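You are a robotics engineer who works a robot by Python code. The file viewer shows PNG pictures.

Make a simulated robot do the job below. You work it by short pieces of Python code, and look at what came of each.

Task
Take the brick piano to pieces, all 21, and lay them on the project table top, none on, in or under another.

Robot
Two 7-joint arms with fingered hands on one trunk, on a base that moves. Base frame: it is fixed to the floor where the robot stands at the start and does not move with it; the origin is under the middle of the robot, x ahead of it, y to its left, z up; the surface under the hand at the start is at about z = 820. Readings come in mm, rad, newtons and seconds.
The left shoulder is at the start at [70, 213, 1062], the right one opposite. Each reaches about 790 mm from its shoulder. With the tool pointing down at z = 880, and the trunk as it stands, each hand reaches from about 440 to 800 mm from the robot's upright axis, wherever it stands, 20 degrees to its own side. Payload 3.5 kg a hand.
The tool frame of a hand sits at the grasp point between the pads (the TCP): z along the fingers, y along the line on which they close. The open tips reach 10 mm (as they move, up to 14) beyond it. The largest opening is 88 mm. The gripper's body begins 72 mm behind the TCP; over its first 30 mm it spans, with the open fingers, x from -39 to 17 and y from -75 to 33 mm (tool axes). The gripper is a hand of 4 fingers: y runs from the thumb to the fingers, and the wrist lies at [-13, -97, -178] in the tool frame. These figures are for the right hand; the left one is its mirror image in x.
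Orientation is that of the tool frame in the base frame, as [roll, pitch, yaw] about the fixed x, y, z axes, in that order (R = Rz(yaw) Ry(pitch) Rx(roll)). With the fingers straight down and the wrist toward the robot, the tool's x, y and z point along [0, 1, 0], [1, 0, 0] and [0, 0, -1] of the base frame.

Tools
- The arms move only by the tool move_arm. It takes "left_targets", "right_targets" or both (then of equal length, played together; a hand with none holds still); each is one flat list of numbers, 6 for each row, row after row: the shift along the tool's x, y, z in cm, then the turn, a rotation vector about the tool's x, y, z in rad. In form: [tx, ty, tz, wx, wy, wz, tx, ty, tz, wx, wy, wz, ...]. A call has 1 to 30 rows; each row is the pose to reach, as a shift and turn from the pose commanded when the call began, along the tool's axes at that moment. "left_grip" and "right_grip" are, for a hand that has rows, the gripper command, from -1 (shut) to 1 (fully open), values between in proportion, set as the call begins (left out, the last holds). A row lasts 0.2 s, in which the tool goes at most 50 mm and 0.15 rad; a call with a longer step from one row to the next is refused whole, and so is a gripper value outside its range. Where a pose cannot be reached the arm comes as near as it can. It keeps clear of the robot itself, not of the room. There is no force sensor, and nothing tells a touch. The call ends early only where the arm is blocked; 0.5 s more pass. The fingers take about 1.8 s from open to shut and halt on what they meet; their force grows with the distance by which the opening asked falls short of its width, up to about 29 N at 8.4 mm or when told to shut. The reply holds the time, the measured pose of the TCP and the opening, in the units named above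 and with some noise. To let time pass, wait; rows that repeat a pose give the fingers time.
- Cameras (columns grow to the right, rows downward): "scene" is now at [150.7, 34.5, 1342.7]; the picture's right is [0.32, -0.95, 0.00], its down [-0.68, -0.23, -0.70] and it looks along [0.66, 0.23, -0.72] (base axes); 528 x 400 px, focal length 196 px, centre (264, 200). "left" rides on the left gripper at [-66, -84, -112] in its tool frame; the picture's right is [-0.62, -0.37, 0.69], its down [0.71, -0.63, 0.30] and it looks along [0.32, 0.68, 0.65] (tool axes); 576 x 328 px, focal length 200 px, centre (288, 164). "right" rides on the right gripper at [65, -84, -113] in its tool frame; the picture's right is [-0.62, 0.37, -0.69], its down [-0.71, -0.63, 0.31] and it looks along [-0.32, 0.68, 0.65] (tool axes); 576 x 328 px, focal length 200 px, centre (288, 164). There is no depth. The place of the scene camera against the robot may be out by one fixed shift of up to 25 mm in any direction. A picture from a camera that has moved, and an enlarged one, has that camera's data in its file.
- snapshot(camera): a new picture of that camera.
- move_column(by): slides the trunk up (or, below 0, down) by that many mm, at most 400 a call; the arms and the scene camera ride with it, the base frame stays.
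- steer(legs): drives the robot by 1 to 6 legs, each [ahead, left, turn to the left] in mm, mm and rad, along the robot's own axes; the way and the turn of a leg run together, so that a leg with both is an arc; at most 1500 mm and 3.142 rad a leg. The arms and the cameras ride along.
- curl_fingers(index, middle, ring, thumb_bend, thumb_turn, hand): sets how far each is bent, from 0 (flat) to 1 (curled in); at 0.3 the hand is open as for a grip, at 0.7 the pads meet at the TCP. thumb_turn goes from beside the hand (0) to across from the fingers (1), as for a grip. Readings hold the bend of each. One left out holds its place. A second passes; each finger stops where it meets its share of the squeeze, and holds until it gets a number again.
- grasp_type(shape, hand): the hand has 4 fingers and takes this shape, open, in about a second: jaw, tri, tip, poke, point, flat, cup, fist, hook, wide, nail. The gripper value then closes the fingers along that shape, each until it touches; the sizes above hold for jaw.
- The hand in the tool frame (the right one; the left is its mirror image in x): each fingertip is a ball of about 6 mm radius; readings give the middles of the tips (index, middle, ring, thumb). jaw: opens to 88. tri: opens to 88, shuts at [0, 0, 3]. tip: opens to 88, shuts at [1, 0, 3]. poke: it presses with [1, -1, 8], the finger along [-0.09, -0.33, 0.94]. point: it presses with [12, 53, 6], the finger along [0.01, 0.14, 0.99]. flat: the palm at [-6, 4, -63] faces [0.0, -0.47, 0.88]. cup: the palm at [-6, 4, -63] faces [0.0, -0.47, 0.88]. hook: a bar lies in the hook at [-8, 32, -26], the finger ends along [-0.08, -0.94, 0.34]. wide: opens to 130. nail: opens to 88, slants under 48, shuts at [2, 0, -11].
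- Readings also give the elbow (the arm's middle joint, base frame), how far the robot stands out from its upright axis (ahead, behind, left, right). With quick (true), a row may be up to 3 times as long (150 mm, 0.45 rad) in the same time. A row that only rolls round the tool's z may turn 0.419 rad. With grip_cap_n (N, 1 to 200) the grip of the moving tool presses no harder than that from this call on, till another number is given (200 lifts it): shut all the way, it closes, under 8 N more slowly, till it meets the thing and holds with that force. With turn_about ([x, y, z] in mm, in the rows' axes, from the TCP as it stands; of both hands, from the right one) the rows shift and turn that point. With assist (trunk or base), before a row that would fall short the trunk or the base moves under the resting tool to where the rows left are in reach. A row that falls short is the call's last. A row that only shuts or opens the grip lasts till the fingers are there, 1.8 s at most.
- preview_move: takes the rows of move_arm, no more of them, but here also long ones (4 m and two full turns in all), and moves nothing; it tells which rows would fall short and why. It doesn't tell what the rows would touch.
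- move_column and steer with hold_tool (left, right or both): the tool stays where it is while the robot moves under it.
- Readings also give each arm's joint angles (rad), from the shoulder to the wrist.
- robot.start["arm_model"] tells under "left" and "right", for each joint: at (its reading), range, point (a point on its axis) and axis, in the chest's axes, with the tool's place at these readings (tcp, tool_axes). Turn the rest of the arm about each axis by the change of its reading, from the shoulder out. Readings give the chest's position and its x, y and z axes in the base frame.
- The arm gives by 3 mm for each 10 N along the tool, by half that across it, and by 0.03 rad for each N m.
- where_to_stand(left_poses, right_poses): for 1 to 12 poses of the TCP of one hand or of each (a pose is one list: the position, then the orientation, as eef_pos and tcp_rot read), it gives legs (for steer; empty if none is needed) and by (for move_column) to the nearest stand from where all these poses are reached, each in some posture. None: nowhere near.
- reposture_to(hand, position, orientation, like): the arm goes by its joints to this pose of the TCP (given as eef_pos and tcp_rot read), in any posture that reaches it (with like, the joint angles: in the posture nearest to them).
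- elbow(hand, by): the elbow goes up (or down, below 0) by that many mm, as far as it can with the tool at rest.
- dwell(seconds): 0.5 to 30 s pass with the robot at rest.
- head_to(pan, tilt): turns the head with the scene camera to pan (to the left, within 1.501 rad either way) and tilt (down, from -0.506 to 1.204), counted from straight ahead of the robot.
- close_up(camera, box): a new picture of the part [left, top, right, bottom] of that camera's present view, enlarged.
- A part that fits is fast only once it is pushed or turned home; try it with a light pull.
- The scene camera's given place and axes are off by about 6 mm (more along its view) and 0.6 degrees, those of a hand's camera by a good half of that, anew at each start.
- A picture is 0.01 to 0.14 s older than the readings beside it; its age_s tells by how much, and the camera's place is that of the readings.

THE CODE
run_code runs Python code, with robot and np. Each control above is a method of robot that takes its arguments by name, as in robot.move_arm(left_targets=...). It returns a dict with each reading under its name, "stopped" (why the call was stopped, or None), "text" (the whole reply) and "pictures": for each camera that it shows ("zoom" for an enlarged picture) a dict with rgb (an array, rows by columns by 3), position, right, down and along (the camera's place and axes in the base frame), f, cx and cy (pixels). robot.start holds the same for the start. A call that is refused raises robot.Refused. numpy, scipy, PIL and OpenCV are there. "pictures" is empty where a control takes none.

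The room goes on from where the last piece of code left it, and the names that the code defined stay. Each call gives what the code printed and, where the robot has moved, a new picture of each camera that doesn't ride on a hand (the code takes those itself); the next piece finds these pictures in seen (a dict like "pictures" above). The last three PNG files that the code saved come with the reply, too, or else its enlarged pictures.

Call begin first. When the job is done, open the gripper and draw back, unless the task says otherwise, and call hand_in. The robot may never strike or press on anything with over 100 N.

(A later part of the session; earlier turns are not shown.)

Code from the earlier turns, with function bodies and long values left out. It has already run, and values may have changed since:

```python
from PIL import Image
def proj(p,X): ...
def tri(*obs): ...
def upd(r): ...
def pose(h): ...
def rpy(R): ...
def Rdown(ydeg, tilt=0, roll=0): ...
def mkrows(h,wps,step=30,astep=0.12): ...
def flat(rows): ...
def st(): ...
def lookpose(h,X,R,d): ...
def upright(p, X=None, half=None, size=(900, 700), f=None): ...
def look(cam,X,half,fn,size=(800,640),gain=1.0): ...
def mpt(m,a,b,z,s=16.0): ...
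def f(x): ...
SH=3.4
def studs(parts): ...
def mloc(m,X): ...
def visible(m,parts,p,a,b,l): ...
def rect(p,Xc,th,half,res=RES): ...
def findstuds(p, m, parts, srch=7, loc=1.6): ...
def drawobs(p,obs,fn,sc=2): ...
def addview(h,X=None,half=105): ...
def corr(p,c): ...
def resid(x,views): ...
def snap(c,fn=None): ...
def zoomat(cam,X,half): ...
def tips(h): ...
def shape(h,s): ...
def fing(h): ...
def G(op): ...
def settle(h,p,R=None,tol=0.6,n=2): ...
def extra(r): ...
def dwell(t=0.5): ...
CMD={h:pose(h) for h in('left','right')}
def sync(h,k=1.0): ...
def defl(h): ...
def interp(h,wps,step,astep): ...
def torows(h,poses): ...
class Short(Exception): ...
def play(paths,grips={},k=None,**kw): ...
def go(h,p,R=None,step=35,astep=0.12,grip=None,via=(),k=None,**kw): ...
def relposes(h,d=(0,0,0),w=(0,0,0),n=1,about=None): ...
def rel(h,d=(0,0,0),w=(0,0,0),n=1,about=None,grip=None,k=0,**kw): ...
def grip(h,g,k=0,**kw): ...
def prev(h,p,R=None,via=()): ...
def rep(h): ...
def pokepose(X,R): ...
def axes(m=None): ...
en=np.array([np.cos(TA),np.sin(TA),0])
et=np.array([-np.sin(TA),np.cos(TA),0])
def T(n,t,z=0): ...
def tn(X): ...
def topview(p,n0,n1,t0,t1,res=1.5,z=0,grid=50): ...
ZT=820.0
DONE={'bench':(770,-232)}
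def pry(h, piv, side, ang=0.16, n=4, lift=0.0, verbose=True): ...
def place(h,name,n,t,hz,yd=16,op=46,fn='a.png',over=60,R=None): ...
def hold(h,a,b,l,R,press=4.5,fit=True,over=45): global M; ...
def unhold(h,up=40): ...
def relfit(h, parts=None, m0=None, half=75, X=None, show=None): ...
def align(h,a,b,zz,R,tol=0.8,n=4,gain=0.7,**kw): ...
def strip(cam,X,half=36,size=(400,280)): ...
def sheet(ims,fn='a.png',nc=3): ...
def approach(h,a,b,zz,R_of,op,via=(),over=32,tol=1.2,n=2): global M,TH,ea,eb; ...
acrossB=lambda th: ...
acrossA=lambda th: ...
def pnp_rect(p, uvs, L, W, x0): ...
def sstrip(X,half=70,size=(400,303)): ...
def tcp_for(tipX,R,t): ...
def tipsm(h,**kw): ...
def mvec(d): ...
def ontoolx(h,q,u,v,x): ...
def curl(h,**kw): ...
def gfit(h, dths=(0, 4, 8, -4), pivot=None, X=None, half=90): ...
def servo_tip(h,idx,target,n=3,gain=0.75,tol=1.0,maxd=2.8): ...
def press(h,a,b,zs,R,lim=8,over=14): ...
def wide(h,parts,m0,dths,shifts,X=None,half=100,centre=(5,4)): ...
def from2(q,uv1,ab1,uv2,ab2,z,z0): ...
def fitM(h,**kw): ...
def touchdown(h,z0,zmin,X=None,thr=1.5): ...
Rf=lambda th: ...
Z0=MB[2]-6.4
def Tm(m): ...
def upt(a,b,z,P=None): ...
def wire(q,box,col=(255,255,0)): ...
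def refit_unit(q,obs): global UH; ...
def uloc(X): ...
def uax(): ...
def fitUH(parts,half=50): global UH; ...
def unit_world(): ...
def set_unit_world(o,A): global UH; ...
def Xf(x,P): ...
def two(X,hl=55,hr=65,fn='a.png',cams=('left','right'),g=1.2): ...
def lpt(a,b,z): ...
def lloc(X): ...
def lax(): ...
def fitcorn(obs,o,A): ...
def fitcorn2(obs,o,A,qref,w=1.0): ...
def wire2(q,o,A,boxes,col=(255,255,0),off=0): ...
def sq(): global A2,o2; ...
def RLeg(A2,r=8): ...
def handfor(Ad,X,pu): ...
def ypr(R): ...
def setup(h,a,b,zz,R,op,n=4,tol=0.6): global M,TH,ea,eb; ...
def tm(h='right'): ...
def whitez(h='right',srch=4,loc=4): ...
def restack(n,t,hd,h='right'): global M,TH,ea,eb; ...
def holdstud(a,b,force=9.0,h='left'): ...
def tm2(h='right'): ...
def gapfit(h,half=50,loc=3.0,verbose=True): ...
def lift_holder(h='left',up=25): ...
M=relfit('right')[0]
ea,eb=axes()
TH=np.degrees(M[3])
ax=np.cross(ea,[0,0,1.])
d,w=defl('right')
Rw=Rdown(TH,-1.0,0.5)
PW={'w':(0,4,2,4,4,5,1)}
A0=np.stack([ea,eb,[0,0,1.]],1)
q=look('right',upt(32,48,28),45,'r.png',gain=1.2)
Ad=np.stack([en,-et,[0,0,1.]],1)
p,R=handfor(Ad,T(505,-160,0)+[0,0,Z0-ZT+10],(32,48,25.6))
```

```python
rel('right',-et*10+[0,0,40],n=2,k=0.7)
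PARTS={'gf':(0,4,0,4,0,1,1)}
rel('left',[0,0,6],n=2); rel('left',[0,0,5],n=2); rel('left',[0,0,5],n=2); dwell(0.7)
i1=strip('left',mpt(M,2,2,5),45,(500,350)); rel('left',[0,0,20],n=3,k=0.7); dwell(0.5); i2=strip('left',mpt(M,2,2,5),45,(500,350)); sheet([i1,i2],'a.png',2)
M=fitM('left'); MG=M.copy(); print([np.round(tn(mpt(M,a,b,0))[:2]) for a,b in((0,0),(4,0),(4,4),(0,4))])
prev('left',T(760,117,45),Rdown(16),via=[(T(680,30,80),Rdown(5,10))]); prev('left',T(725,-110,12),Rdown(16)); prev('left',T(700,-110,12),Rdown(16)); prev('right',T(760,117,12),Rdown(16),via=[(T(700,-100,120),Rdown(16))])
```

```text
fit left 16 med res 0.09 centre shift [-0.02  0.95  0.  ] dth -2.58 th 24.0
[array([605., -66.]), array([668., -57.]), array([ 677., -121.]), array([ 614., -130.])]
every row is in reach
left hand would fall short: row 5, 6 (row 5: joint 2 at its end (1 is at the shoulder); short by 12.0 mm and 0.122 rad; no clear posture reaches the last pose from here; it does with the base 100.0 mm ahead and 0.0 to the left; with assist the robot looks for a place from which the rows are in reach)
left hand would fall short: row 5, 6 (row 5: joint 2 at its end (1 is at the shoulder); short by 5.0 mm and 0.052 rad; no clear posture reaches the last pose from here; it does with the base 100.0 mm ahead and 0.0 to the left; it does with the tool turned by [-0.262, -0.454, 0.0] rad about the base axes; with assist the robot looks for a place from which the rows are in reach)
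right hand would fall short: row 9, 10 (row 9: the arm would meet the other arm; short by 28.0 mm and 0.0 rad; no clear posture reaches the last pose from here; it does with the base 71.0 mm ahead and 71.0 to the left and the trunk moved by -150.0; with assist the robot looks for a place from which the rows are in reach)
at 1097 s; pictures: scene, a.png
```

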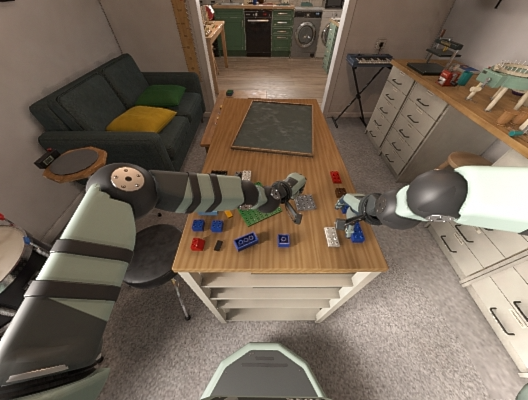

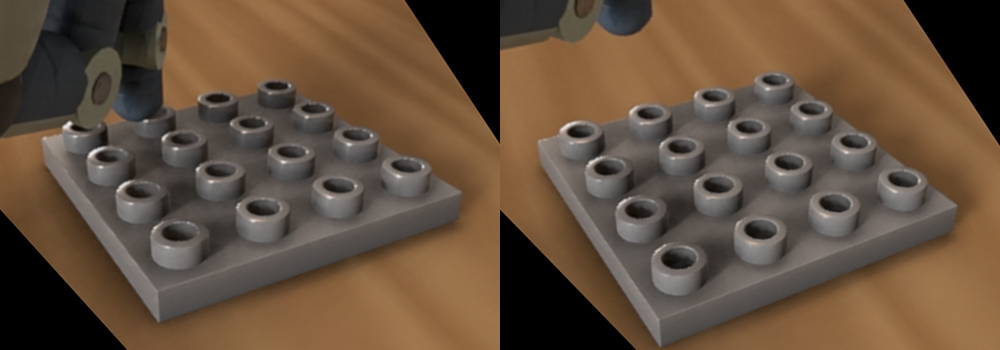

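```python
go('left',T(700,90,80),Rdown(16,0,0),via=[(T(660,0,80),Rdown(0,15))]); shape('left','tri')
prev('right',T(760,-135,9),Rdown(16),via=[(T(640,-95,60),Rdown(24))])
m=approach('right',2,2,8.6,lambda th:Rdown(th,0.5),78,via=[(T(600,-120,70),Rdown(20))],n=3,tol=0.7); print(tm()); rep('right')
grip('right',-1,grip_cap_n=7); dwell(1.0); print(tm()); rep('right')
look('right',mpt(M,2,2,5),50,'r.png',gain=1.2);
```

```text
every row is in reach
fit right 14 med res 0.05 centre shift [ 1.1  -1.18  0.  ] dth 0.02 th 24.1
  align right studs 12 res 0.16 err [-1.11 -0.07 -0.52] dz_model -0.4 yaw 24.3
[[77.5, 25.7, 5.1], [77.6, 38.5, 6.5], [-13.7, 32.6, 5.0]]
right defl [ 0.44 -0.04  0.04] rot(mrad) [-1. -1.  4.] open 78.8 tips [[6.3, 44.8, 4.0], [-6.5, 44.9, 2.6], [-21.0, -6.4, -47.4], [0.0, -46.4, 3.3]]
[[68.0, 24.3, 5.7], [67.5, 39.2, 5.1], [-3.6, 32.3, 5.1]]
right defl [ 0.74 -0.14  0.04] rot(mrad) [-2.  1.  2.] open 59.5 tips [[8.0, 35.1, 3.2], [-6.9, 34.5, 3.9], [-21.5, -5.2, -49.8], [0.3, -36.5, 3.4]]
at 1107 s; pictures: scene, r.png
```

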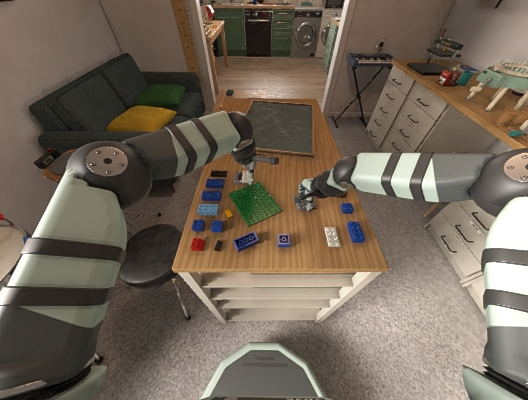

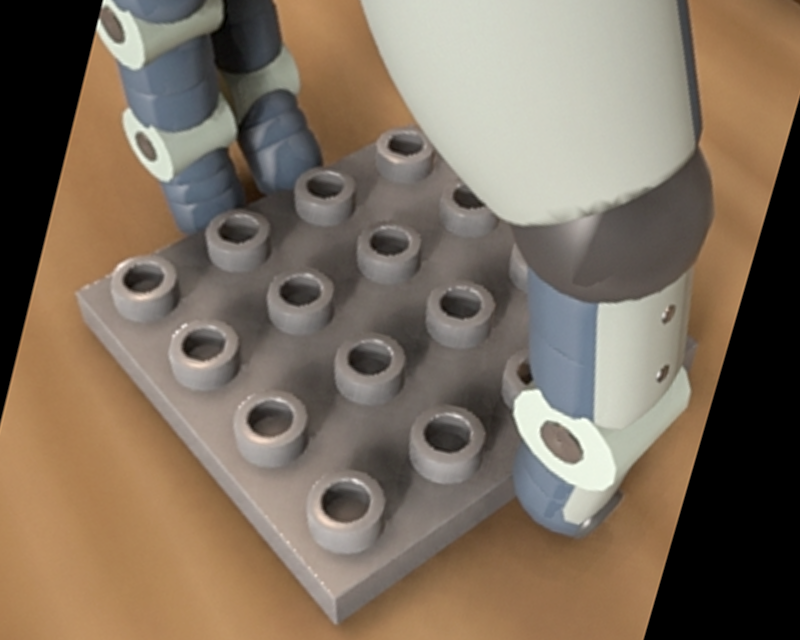

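```python
z=CMD['right'][0][2]; X=T(765,-135,0); X[2]=z+2.5
rel('right',[0,0,2.5]); go('right',X,Rdown(16,0.5),step=15,k=0); rel('right',[0,0,-2.5]); rep('right')
grip('right',G(70)); grip('right',G(78)); rel('right',[0,0,40],n=3,k=0.5); DONE['gf']=(765,-135)
i1=strip('right',T(765,-135,5),60,(600,450))
go('right',T(640,-190,90),Rdown(16))
PARTS={'gn':(0,4,0,4,0,1,1),'wn':(0,4,2,4,1,2,1),'tn':(1,3,1,2,1,2,0)}
go('left',T(750,110,60),Rdown(16))
q=look('left',T(760,130,8),60,'l.png',gain=1.2); Image.fromarray(i1).save('r.png')
```

```text
right defl [-0.48  0.11  3.64] rot(mrad) [5. 6. 9.] open 48.1 tips [[7.8, 29.0, 2.7], [-8.1, 29.0, 3.2], [-21.2, -3.7, -54.8], [-0.3, -32.7, 2.1]]
at 1120 s; pictures: scene, l.png, r.png
```

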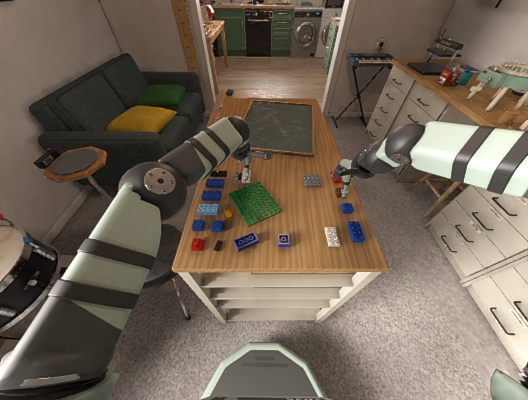

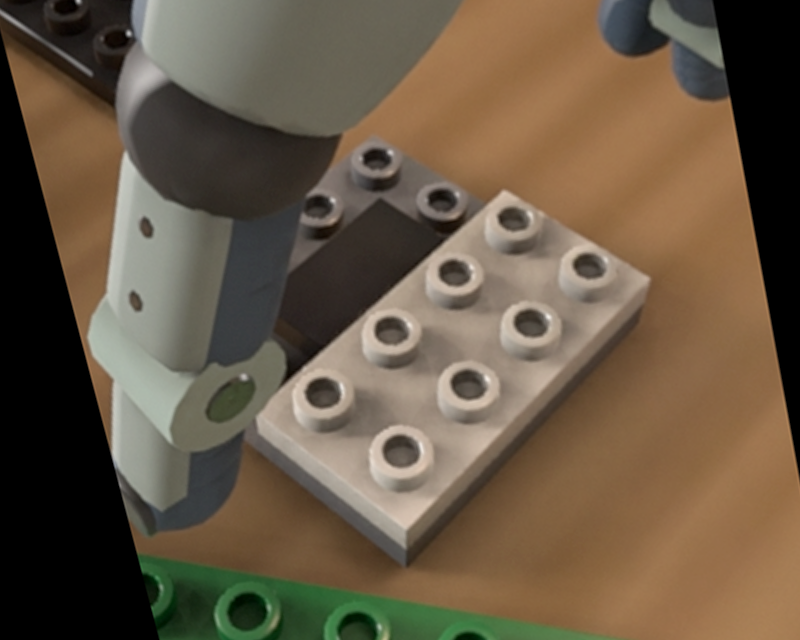

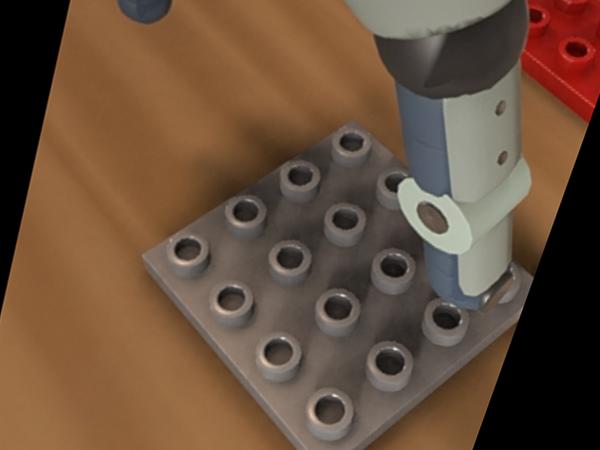

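```python
M=from2(q,(401,446),(0.5,3.5),(589,263),(3.5,3.5),Z0+12.8+SH,Z0); M=fitM('left'); ea,eb=axes(); TH=np.degrees(M[3]); print(tn(M[:3]),TH)
PULL='left'
m=approach('left',2,2.85,10.8,lambda th:Rdown(th,0.5),75,n=3,tol=0.8); print(tm('left')); M=m
grip('left',-1,grip_cap_n=13); dwell(0.5); print(tm('left')); rep('left')
loc=mloc(M,pose('left')[0]); zc=CMD['left'][0][2]; dth=np.degrees(np.arctan2(CMD['left'][1][1,1],CMD['left'][1][0,1]))-np.degrees(M[3])
rel('left',[0,0,22],n=3)
look('left',mpt(M,2,2,28),55,'l.png',gain=1.2)
prev('left',T(635,-110,11),Rdown(14),via=[(T(640,-110,35),Rdown(14))])
```

```text
len 48.11496439141913 48.0 th 15.821876790993796
fit left 11 med res 0.05 centre shift [-0.85 -0.37  0.  ] dth 0.26 th 16.1
[727.65 164.92   1.15] 16.07963445034714
fit left 10 med res 0.02 centre shift [ 1.  -0.7  0. ] dth -0.03 th 16.0
  align left studs 9 res 0.31 err [-3.23 -1.76 -1.17] dz_model -0.9 yaw 15.2
  align left studs 8 res 0.10 err [-1.22  1.96 -0.65] dz_model -0.1 yaw 15.1
  align left studs 8 res 0.21 err [ 0.79 -0.35  1.29] dz_model -0.4 yaw 15.1
[[68.4, 49.9, 4.8], [71.8, 36.7, 6.4], [-15.0, 43.9, 6.9]]
[[71.1, 50.7, 5.2], [69.3, 37.3, 6.1], [-1.8, 46.9, 6.6]]
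left defl [-0.24  0.48 -0.23] rot(mrad) [-4. -6.  4.] open 64.3 tips [[-6.5, 39.6, 5.1], [7.0, 38.1, 4.1], [21.0, -5.9, -52.0], [-1.1, -33.2, 2.7]]
left hand would fall short: row 6, 7 (row 6: the arm would meet the other arm; short by 28.0 mm and 0.0 rad; the last pose is in reach with the trunk moved by 50.0 mm; with assist the robot looks for a place from which the rows are in reach)
at 1132 s; pictures: scene, l.png
```

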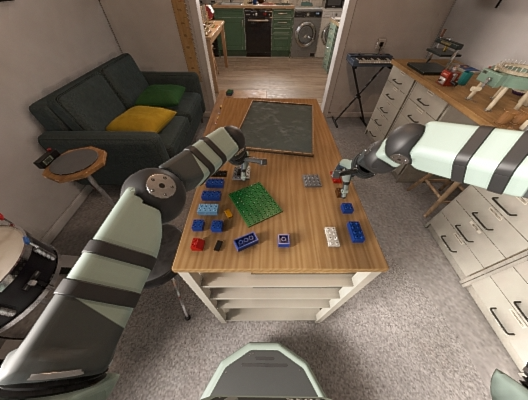

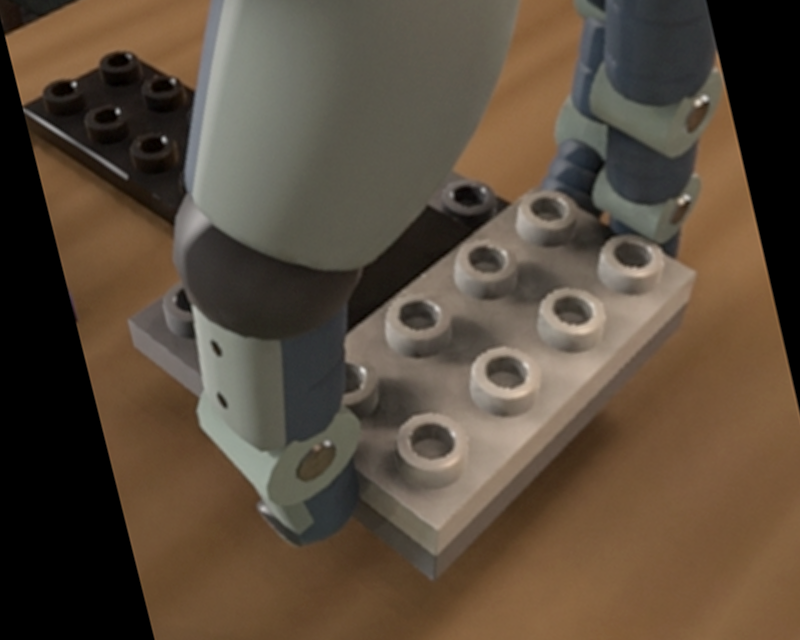

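```python
go('right',T(600,-270,110),Rdown(16,0,10))
via=[(T(720,0,36),Rdown(15)),(T(640,-105,30),Rdown(16))]
r=prev('left',T(635,-105,11),Rdown(16),via=via)
if 'every' in r['text']:
    go('left',T(635,-105,22),Rdown(16,0.5),via=via,step=25); rep('left')
    look('left',T(635,-95,15),55,'l.png',gain=1.2)
```

```text
every row is in reach
left defl [-0.4  -0.24  0.21] rot(mrad) [-0. -1. -1.] open 63.8 tips [[-6.5, 39.6, 5.1], [7.0, 38.1, 4.1], [20.8, -4.2, -54.9], [-0.2, -32.8, 2.9]]
at 1137 s; pictures: scene, l.png
```

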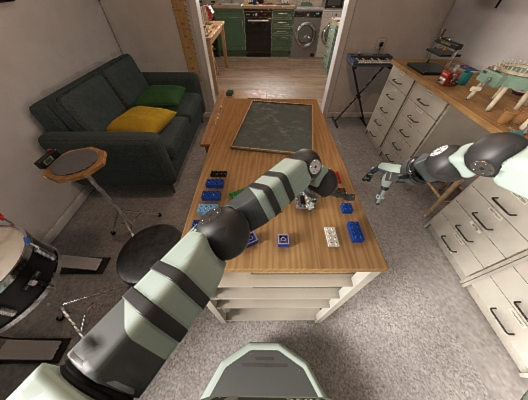

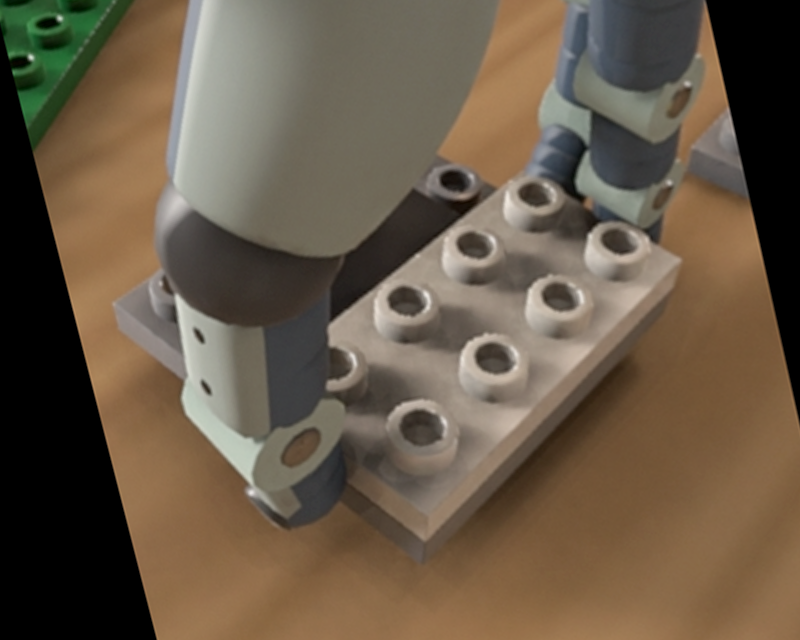

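```python
X=T(635,-105,0); X[2]=zc+1.5; go('left',X,None,step=6,k=0); touchdown('left',zc+1.5-ZT,zc-ZT-1.5,thr=0.8); p1=pose('left')[0]
grip('left',G(70)); grip('left',G(78)); rel('left',[0,0,32],n=3,k=0.5)
m=np.array([0,0,Z0,np.radians(16-dth)]); m[:2]=(p1-mpt(m,loc[0]/16,loc[1]/16,0))[:2]; M=m; M=fitM('left'); ea,eb=axes(); TH=np.degrees(M[3])
RH=Rdown(TH-48,27); go('left',T(630,-60,60),RH); shape('left','poke')
PULL='right'
go('right',mpt(M,2,3.6,45),Rdown(TH,0,4),grip=G(76)); M=fitM('right'); Mr=M.copy()
hold('left',2.5,1.35,2,RH,press=3.0,over=30); rep('left')
qs=two(mpt(M,2,2,10),50,50)
```

```text
touchdown at [ 635.42 -105.38    9.33] [1.25 0.45 1.17]
fit left 10 med res 0.04 centre shift [ 2.49 -0.46  0.  ] dth 0.59 th 15.6
fit right 10 med res 0.04 centre shift [-3.14  2.76  0.  ] dth -0.41 th 15.2
fit left 13 med res 0.08 centre shift [ 1.21 -1.19  0.  ] dth 0.26 th 15.5
hold left defl [-1.56  0.69  2.26] tip [-0.05 -0.57 -1.17]
left defl [-1.56  0.69  2.26] rot(mrad) [ 5.  0. -5.] open 0.2 tips [[-1.7, 1.3, 2.8], [8.5, -3.0, -39.4], [20.8, -6.3, -46.3], [-4.9, -1.8, -33.5]]
at 1151 s; pictures: scene, a.png
```

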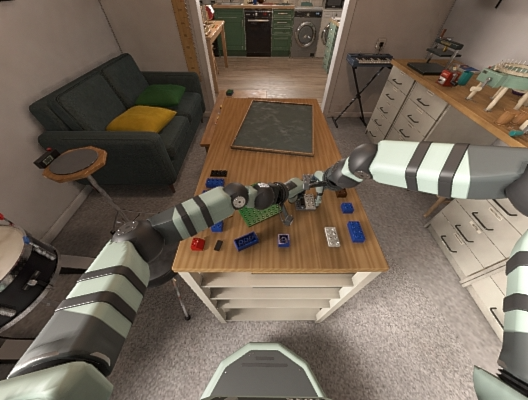

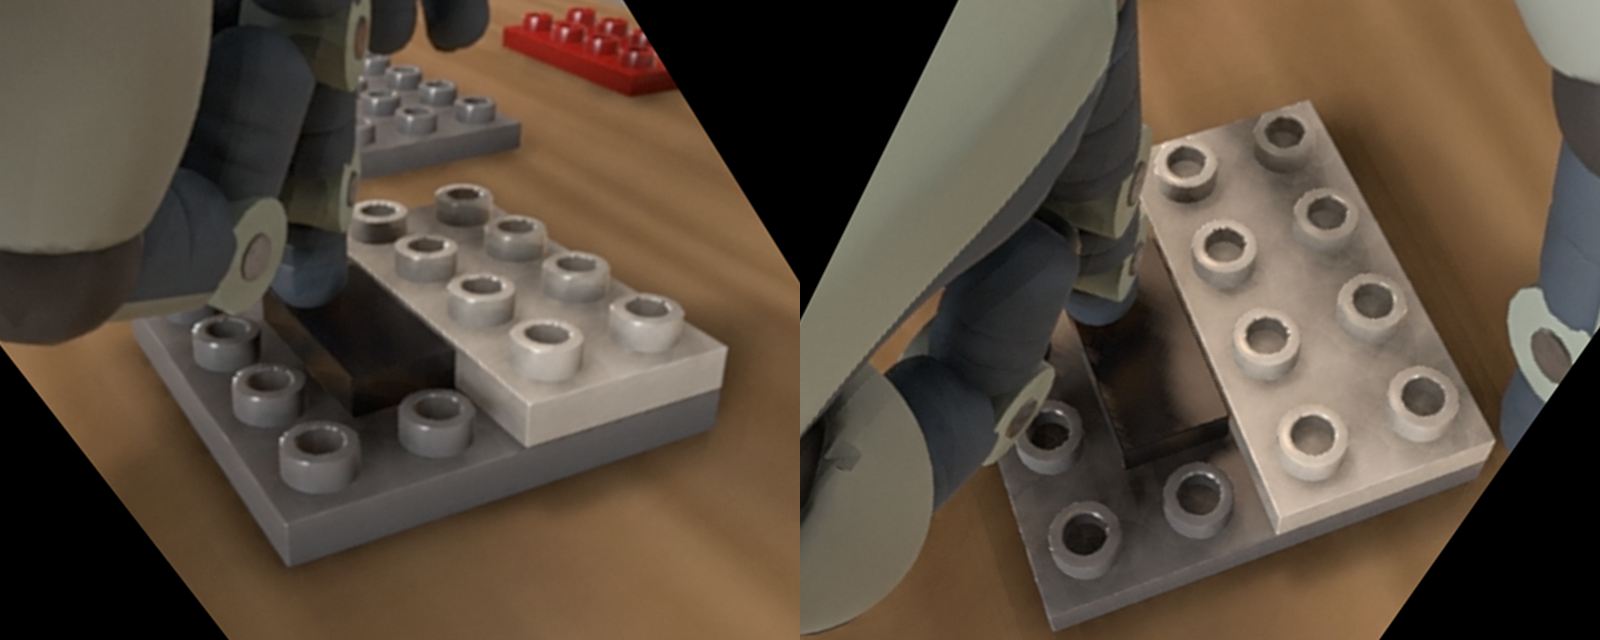

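```python
M=Mr.copy()
m=approach('right',2,3,10.3,lambda th:Rdown(th,-0.3,0.5),76,n=4,tol=0.7); M=m; ea,eb=axes(); TH=np.degrees(M[3]); print(tm()); rep('right')
for i in range(4):
    if defl('left')[0][2]>7.5: break
    rel('left',[0,0,-2.2])
rep('left'); gapfit('right'); qs=two(mpt(M,2.2,2.5,14),50,50)
```

```text
fit right 9 med res 0.03 centre shift [0.52 0.1  0.  ] dth 0.54 th 15.7
  align right studs 9 res 0.33 err [-0.12 -1.25  0.84] dz_model -0.1 yaw 15.3
  align right studs 9 res 0.13 err [ 3.76 -1.53 -1.69] dz_model 0.1 yaw 15.1
  align right studs 9 res 0.11 err [-0.41 -0.17  0.59] dz_model 0.1 yaw 14.9
[[76.5, 40.2, 5.8], [76.3, 53.6, 6.8], [-12.7, 48.5, 8.2]]
right defl [0.59 0.04 0.54] rot(mrad) [-4. -3. -1.] open 74.8 tips [[7.2, 44.2, 3.8], [-6.2, 43.8, 2.7], [-20.8, -5.5, -46.4], [0.0, -45.1, 1.7]]
left defl [-0.96 -0.41  8.66] rot(mrad) [-8. -9. -1.] open 0.2 tips [[-1.4, 3.1, 3.7], [8.5, -3.0, -39.4], [20.8, -6.3, -46.3], [-5.0, -2.3, -34.6]]
right n 2 6 res 0.05 gap near 0.4 far 0.4 (front-back 0.1) grey slope a 0.000 b 0.001 tips [[75.4, 40.6, 6.5], [75.2, 54.1, 7.5], [-13.8, 48.9, 8.9]]
at 1158 s; pictures: scene, a.png
```

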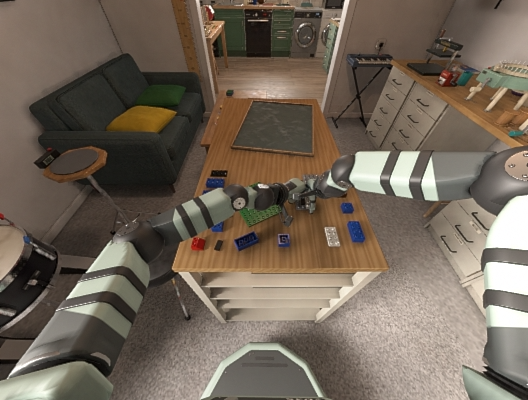

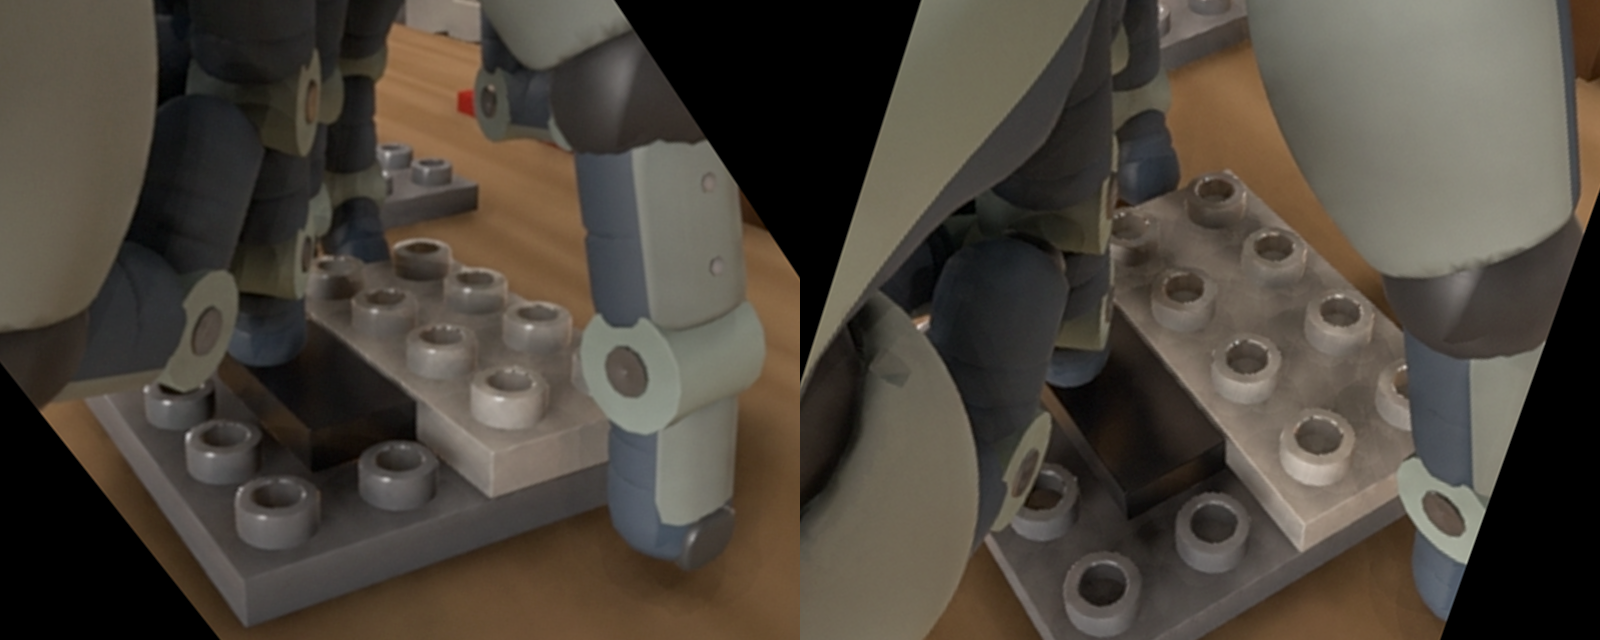

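```python
def peel1(ang=0.13,n=9):
    grip('right',-1,grip_cap_n=200); rep('right'); print(tm())
    piv=mpt(M,-0.2,3,7); ax=np.cross(ea,[0,0,1.])
    rel('right',d=-ea*2.0,w=ax*ang,about=piv,n=n); d,w=defl('right'); print('defl a,b,z',np.round([d@ea,d@eb,d[2]],1),'rot',round(w@ax*1e3),'holder',round(defl('left')[0][2],1),tm())
    try: gapfit('right')
    except Exception as e: print(e)
peel1(); qs=two(mpt(M,2.2,2.5,10),42,42)
```

```text
right defl [-0.31 -1.16  1.14] rot(mrad) [-6. -3. -3.] open 48.6 tips [[7.8, 36.0, 3.0], [-7.1, 36.6, 2.7], [-21.5, -5.6, -53.5], [0.7, -34.3, 3.1]]
[[67.2, 40.7, 7.2], [67.9, 55.6, 7.5], [-3.1, 48.5, 7.3]]
defl a,b,z [ 1.1 -0.  -1.2] rot -14 holder 10.0 [[66.4, 39.4, 13.6], [67.2, 54.3, 13.8], [-2.0, 47.5, 6.0]]
right n 3 5 res 0.19 gap near -0.2 far 1.6 (front-back 0.1) grey slope a 0.040 b 0.019 tips [[65.9, 37.9, 12.0], [66.9, 52.8, 11.9], [-2.6, 46.4, 7.1]]
at 1163 s; pictures: scene, a.png
```

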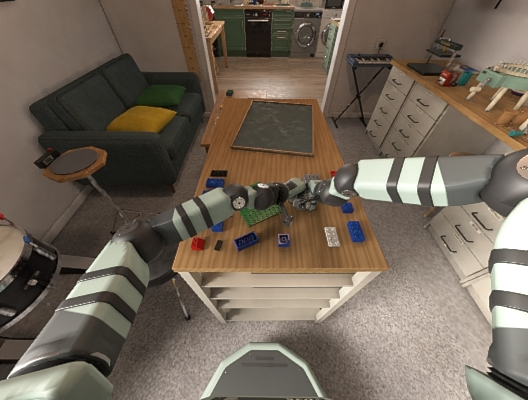

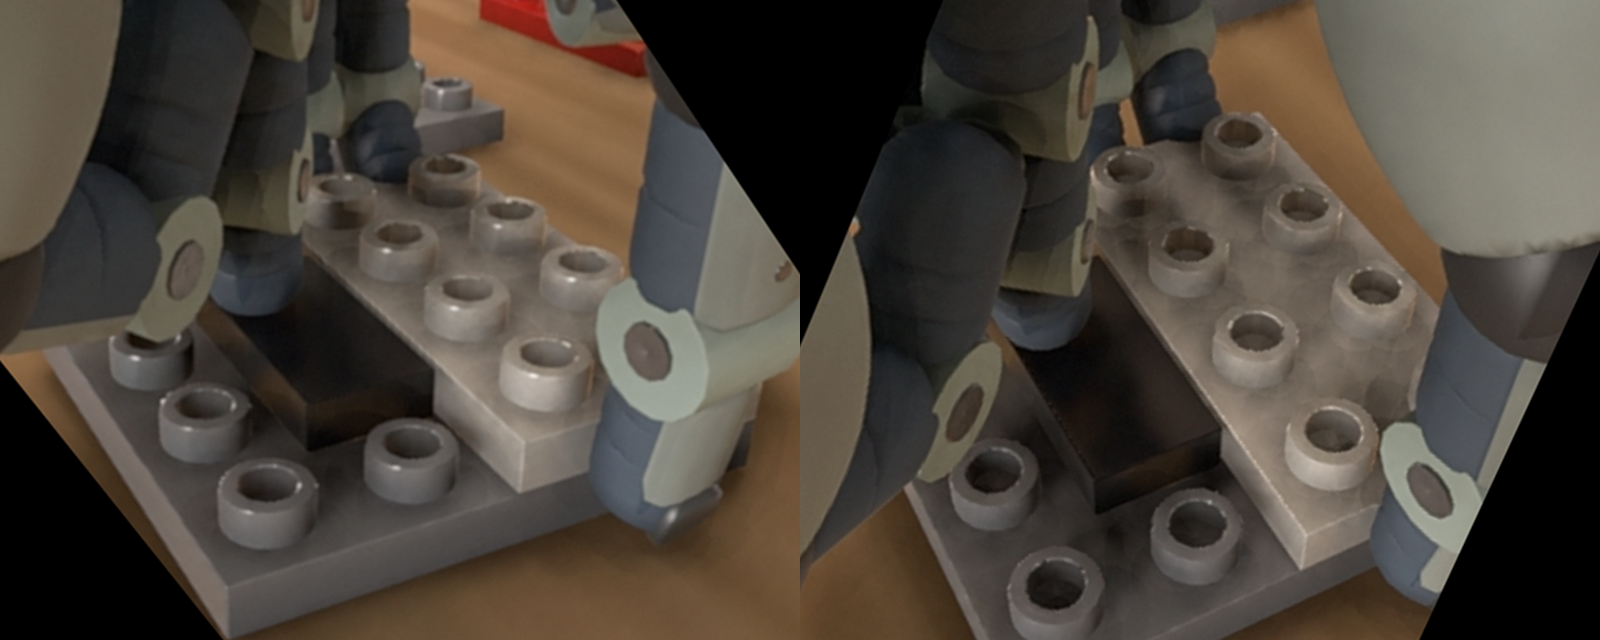

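```python
piv=mpt(M,-0.2,3,7); ax=np.cross(ea,[0,0,1.])
rel('right',d=ea*0.8,w=-ax*0.022,about=piv,n=2); grip('right',-1,grip_cap_n=10); rep('right')
grip('right',G(76)); gapfit('right')
setup('right',2.0,3,10.6,Rdown(TH,0.0,0.5),76,n=4,tol=0.7); rep('left'); gapfit('right'); qs=two(mpt(M,2.2,2.5,10),42,42)
```

```text
right defl [ 0.08 -0.44 -1.37] rot(mrad) [-6. 13.  1.] open 51.1 tips [[6.5, 35.9, 2.9], [-7.4, 36.2, 3.2], [-21.1, -2.3, -55.1], [0.8, -34.2, 2.7]]
right n 3 6 res 0.14 gap near -0.0 far 0.5 (front-back 0.3) grey slope a -0.002 b -0.001 tips [[73.6, 38.8, 15.1], [75.1, 54.4, 15.8], [-14.1, 48.0, 6.9]]
  align right studs 8 res 0.20 err [-1.8   1.68  0.41] dz_model -0.1 yaw 14.5
  align right studs 8 res 0.24 err [ 1.83 -2.09 -0.66] dz_model 0.4 yaw 14.5
  align right studs 8 res 0.21 err [-0.96  0.39 -2.54] dz_model -0.2 yaw 14.5
  align right studs 8 res 0.24 err [-0.02  2.32  0.67] dz_model 0.2 yaw 14.6
[[75.2, 42.9, 6.6], [75.8, 57.9, 6.5], [-13.6, 50.2, 7.7]]
left defl [-0.16 -1.81  8.66] rot(mrad) [-7. -7. -2.] open 0.2 tips [[-0.9, 2.6, 2.5], [8.5, -3.0, -39.4], [20.8, -6.3, -46.3], [-5.0, -2.3, -34.6]]
right n 2 7 res 0.12 gap near 0.3 far 0.3 (front-back 0.0) grey slope a 0.007 b 0.001 tips [[75.2, 42.8, 6.5], [75.7, 57.8, 6.4], [-13.6, 50.1, 8.1]]
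at 1172 s; pictures: scene, a.png
```

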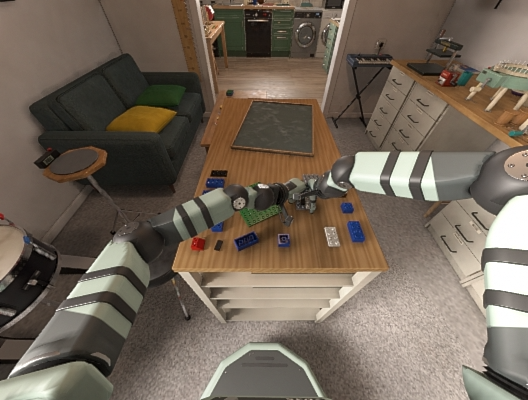

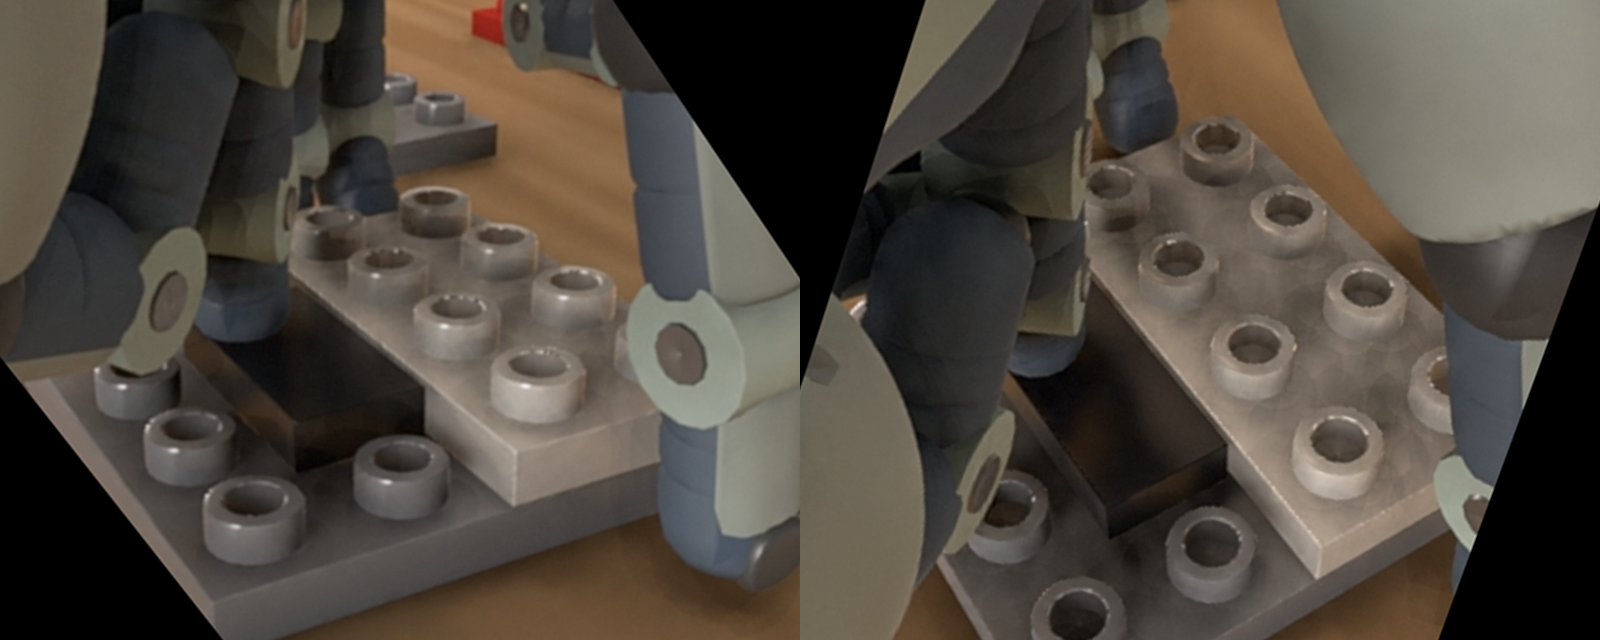

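```python
rel('left',[0,0,-1.8]); rel('right',-eb*1.5+ea*0.7); print(tm()); rep('left')
peel1(0.19,8); qs=two(mpt(M,2.2,2.5,12),42,42)
```

```text
[[76.4, 39.5, 6.6], [77.0, 54.5, 6.5], [-12.4, 46.8, 7.7]]
left defl [-0.16 -1.81 10.36] rot(mrad) [-10.  -8.  -3.] open 0.2 tips [[-0.9, 2.6, 2.5], [8.5, -3.0, -39.4], [20.8, -6.3, -46.3], [-5.0, -2.3, -34.6]]
right defl [-0.2  -1.15  0.88] rot(mrad) [-0. -6. -1.] open 53.8 tips [[7.7, 33.6, 3.1], [-7.3, 34.7, 3.2], [-21.3, -5.9, -49.8], [0.2, -34.5, 2.8]]
[[64.4, 40.3, 6.5], [65.6, 55.3, 6.3], [-3.6, 48.0, 6.3]]
defl a,b,z [ 2.5 -0.1  0.3] rot -1 holder 10.4 [[64.5, 39.6, 18.9], [66.3, 54.0, 19.7], [-2.7, 47.1, 6.6]]
right n 3 3 res 0.23 gap near -0.2 far 12.0 (front-back 0.5) grey slope a -0.008 b -0.013 tips [[66.4, 40.1, 20.3], [67.9, 54.5, 21.2], [-0.9, 47.0, 7.5]]
at 1176 s; pictures: scene, a.png
```

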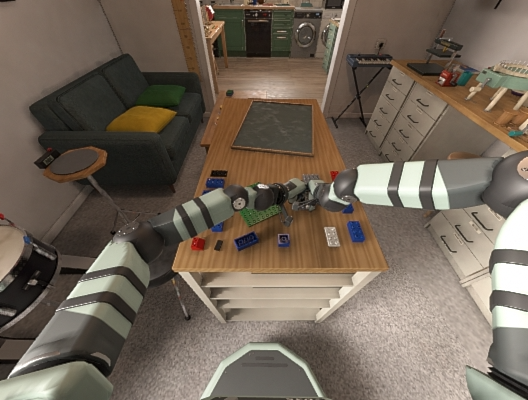

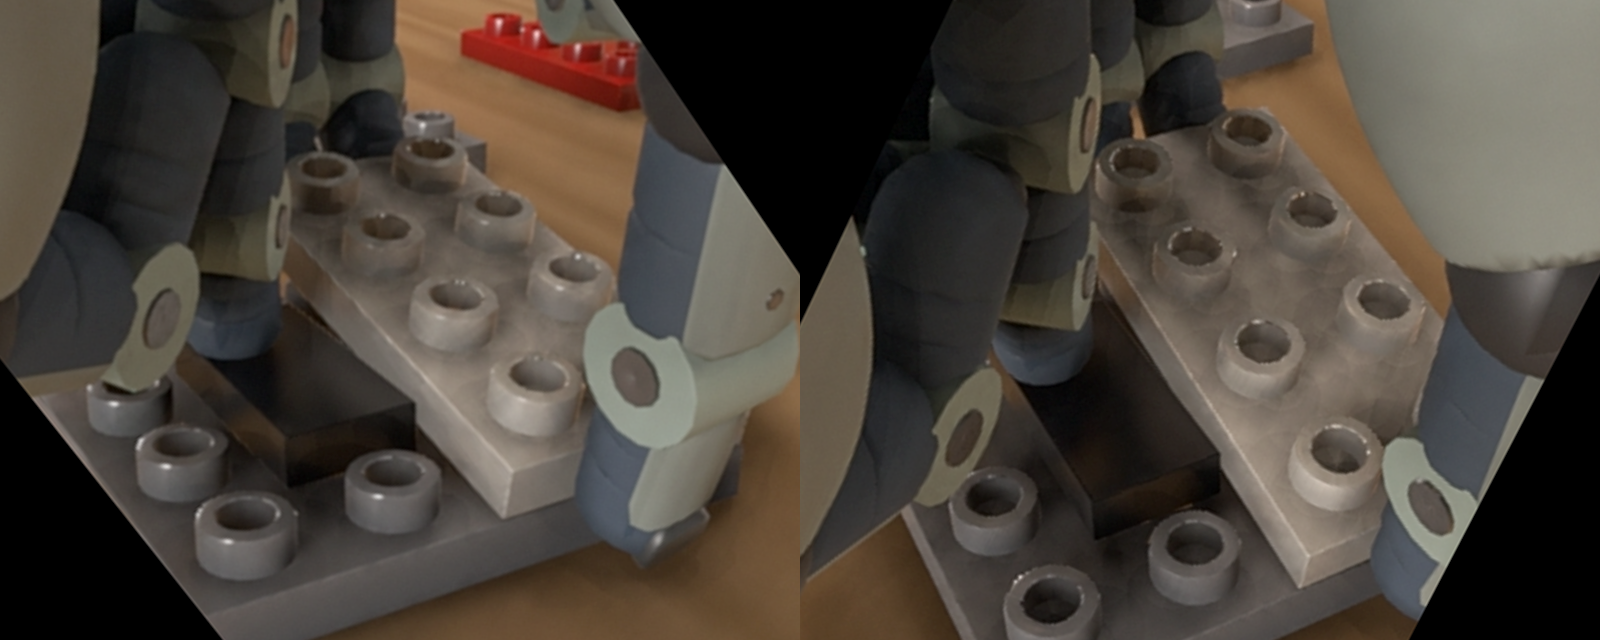

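```python
grip('right',-1,grip_cap_n=20)
rel('right',d=np.array([0,0,13.])+ea*1.5+eb*0.5,n=7); d,w=defl('right'); print('defl a,b,z',np.round([d@ea,d@eb,d[2]],1),'holder',round(defl('left')[0][2],1),tm())
qs=two(mpt(M,2.2,2.5,18),45,45)
```

```text
defl a,b,z [ 0.1 -1.1  0.8] holder 10.3 [[64.4, 38.6, 32.0], [65.6, 54.1, 32.1], [-3.7, 46.3, 19.9]]
at 1179 s; pictures: scene, a.png
```

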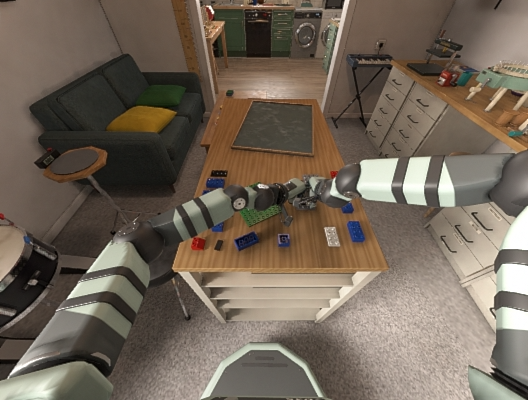

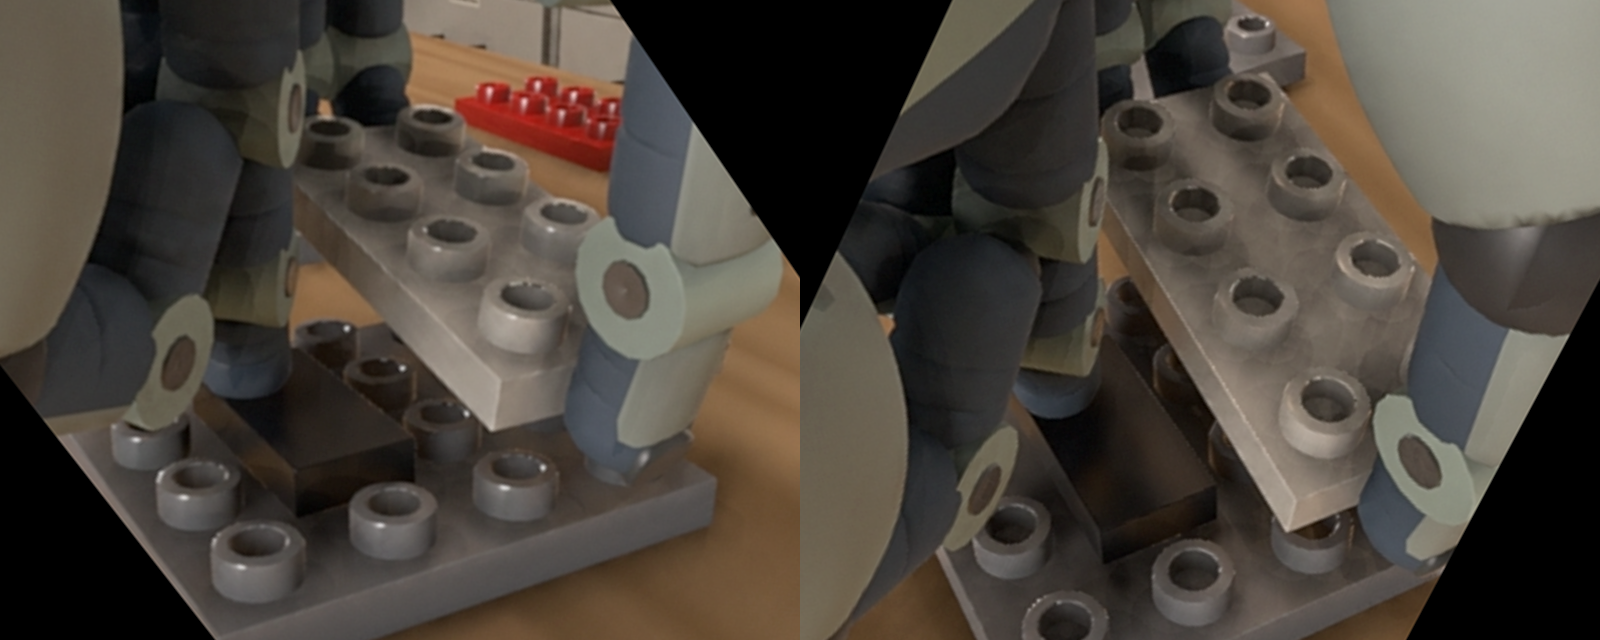

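```python
grip('right',-1,grip_cap_n=12)
rel('right',d=eb*24+[0,0,2],n=2)
Rw=Rdown(16,0.0,0.5); go('right',T(618,-174,22),Rw,step=15,astep=0.06)
p,R_=pose('right'); A0=np.stack([en,-et,[0,0,1.]],1); set_unit_world(p-A0@np.array([31.5,47,30.5]),A0); fitUH(PW)
print(np.round([uloc(x) for x in tips('right')[[0,1,3]]],1),uax(),upt(32,48,25.6)[2]-Z0)
q=look('right',upt(32,48,28),55,'r.png',gain=1.2); Image.fromarray(wire(q,(0,64,32,64,25.6,32))).save('r.png')
```

```text
studs 7 res 0.05
[[66.9 39.1 27.1]
 [65.9 54.1 25.9]
 [-4.3 46.5 25.5]] [[ 0.96  0.28  0.01]
 [ 0.28 -0.96  0.01]
 [-0.01  0.01  1.  ]] 19.15728552298185
at 1182 s; pictures: scene, r.png
```

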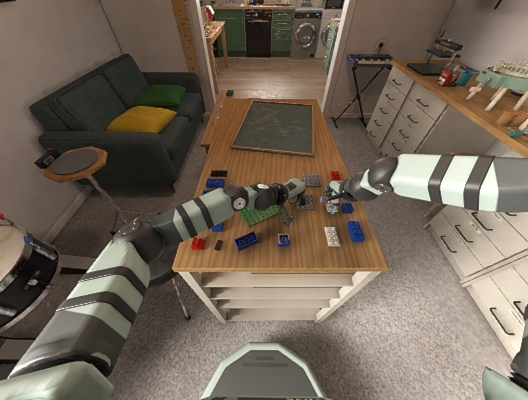

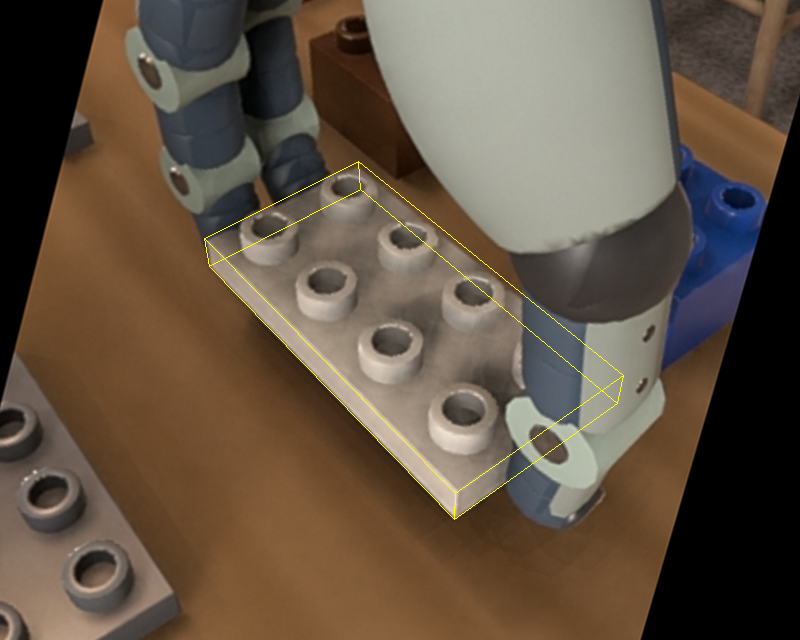

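```python
touchdown('right',12.5,7.5,thr=1.2)
grip('right',G(68)); grip('right',G(78)); rel('right',[0,0,45],n=3,k=0.5); DONE['wn']=(618,-174)
PARTS={'gn':(0,4,0,4,0,1,1),'tn':(1,3,1,2,1,2,0)}
rel('left',[0,0,6],n=2); rel('left',[0,0,6],n=2); rel('left',[0,0,25],n=3,k=0.7)
M=fitM('left'); ea,eb=axes(); TH=np.degrees(M[3]); print(tn(M[:3]))
look('right',T(625,-135,5),85,'r.png',gain=1.2); look('left',mpt(M,2,2,8),45,'l.png',gain=1.3);
```

```text
touchdown at [ 618.37 -174.04    6.99] [1.02 1.25 2.91]
fit left 12 med res 0.10 centre shift [0.28 0.22 0.  ] dth 0.16 th 14.8
[610.35 -61.48   1.57]
at 1191 s; pictures: scene, r.png, l.png
```

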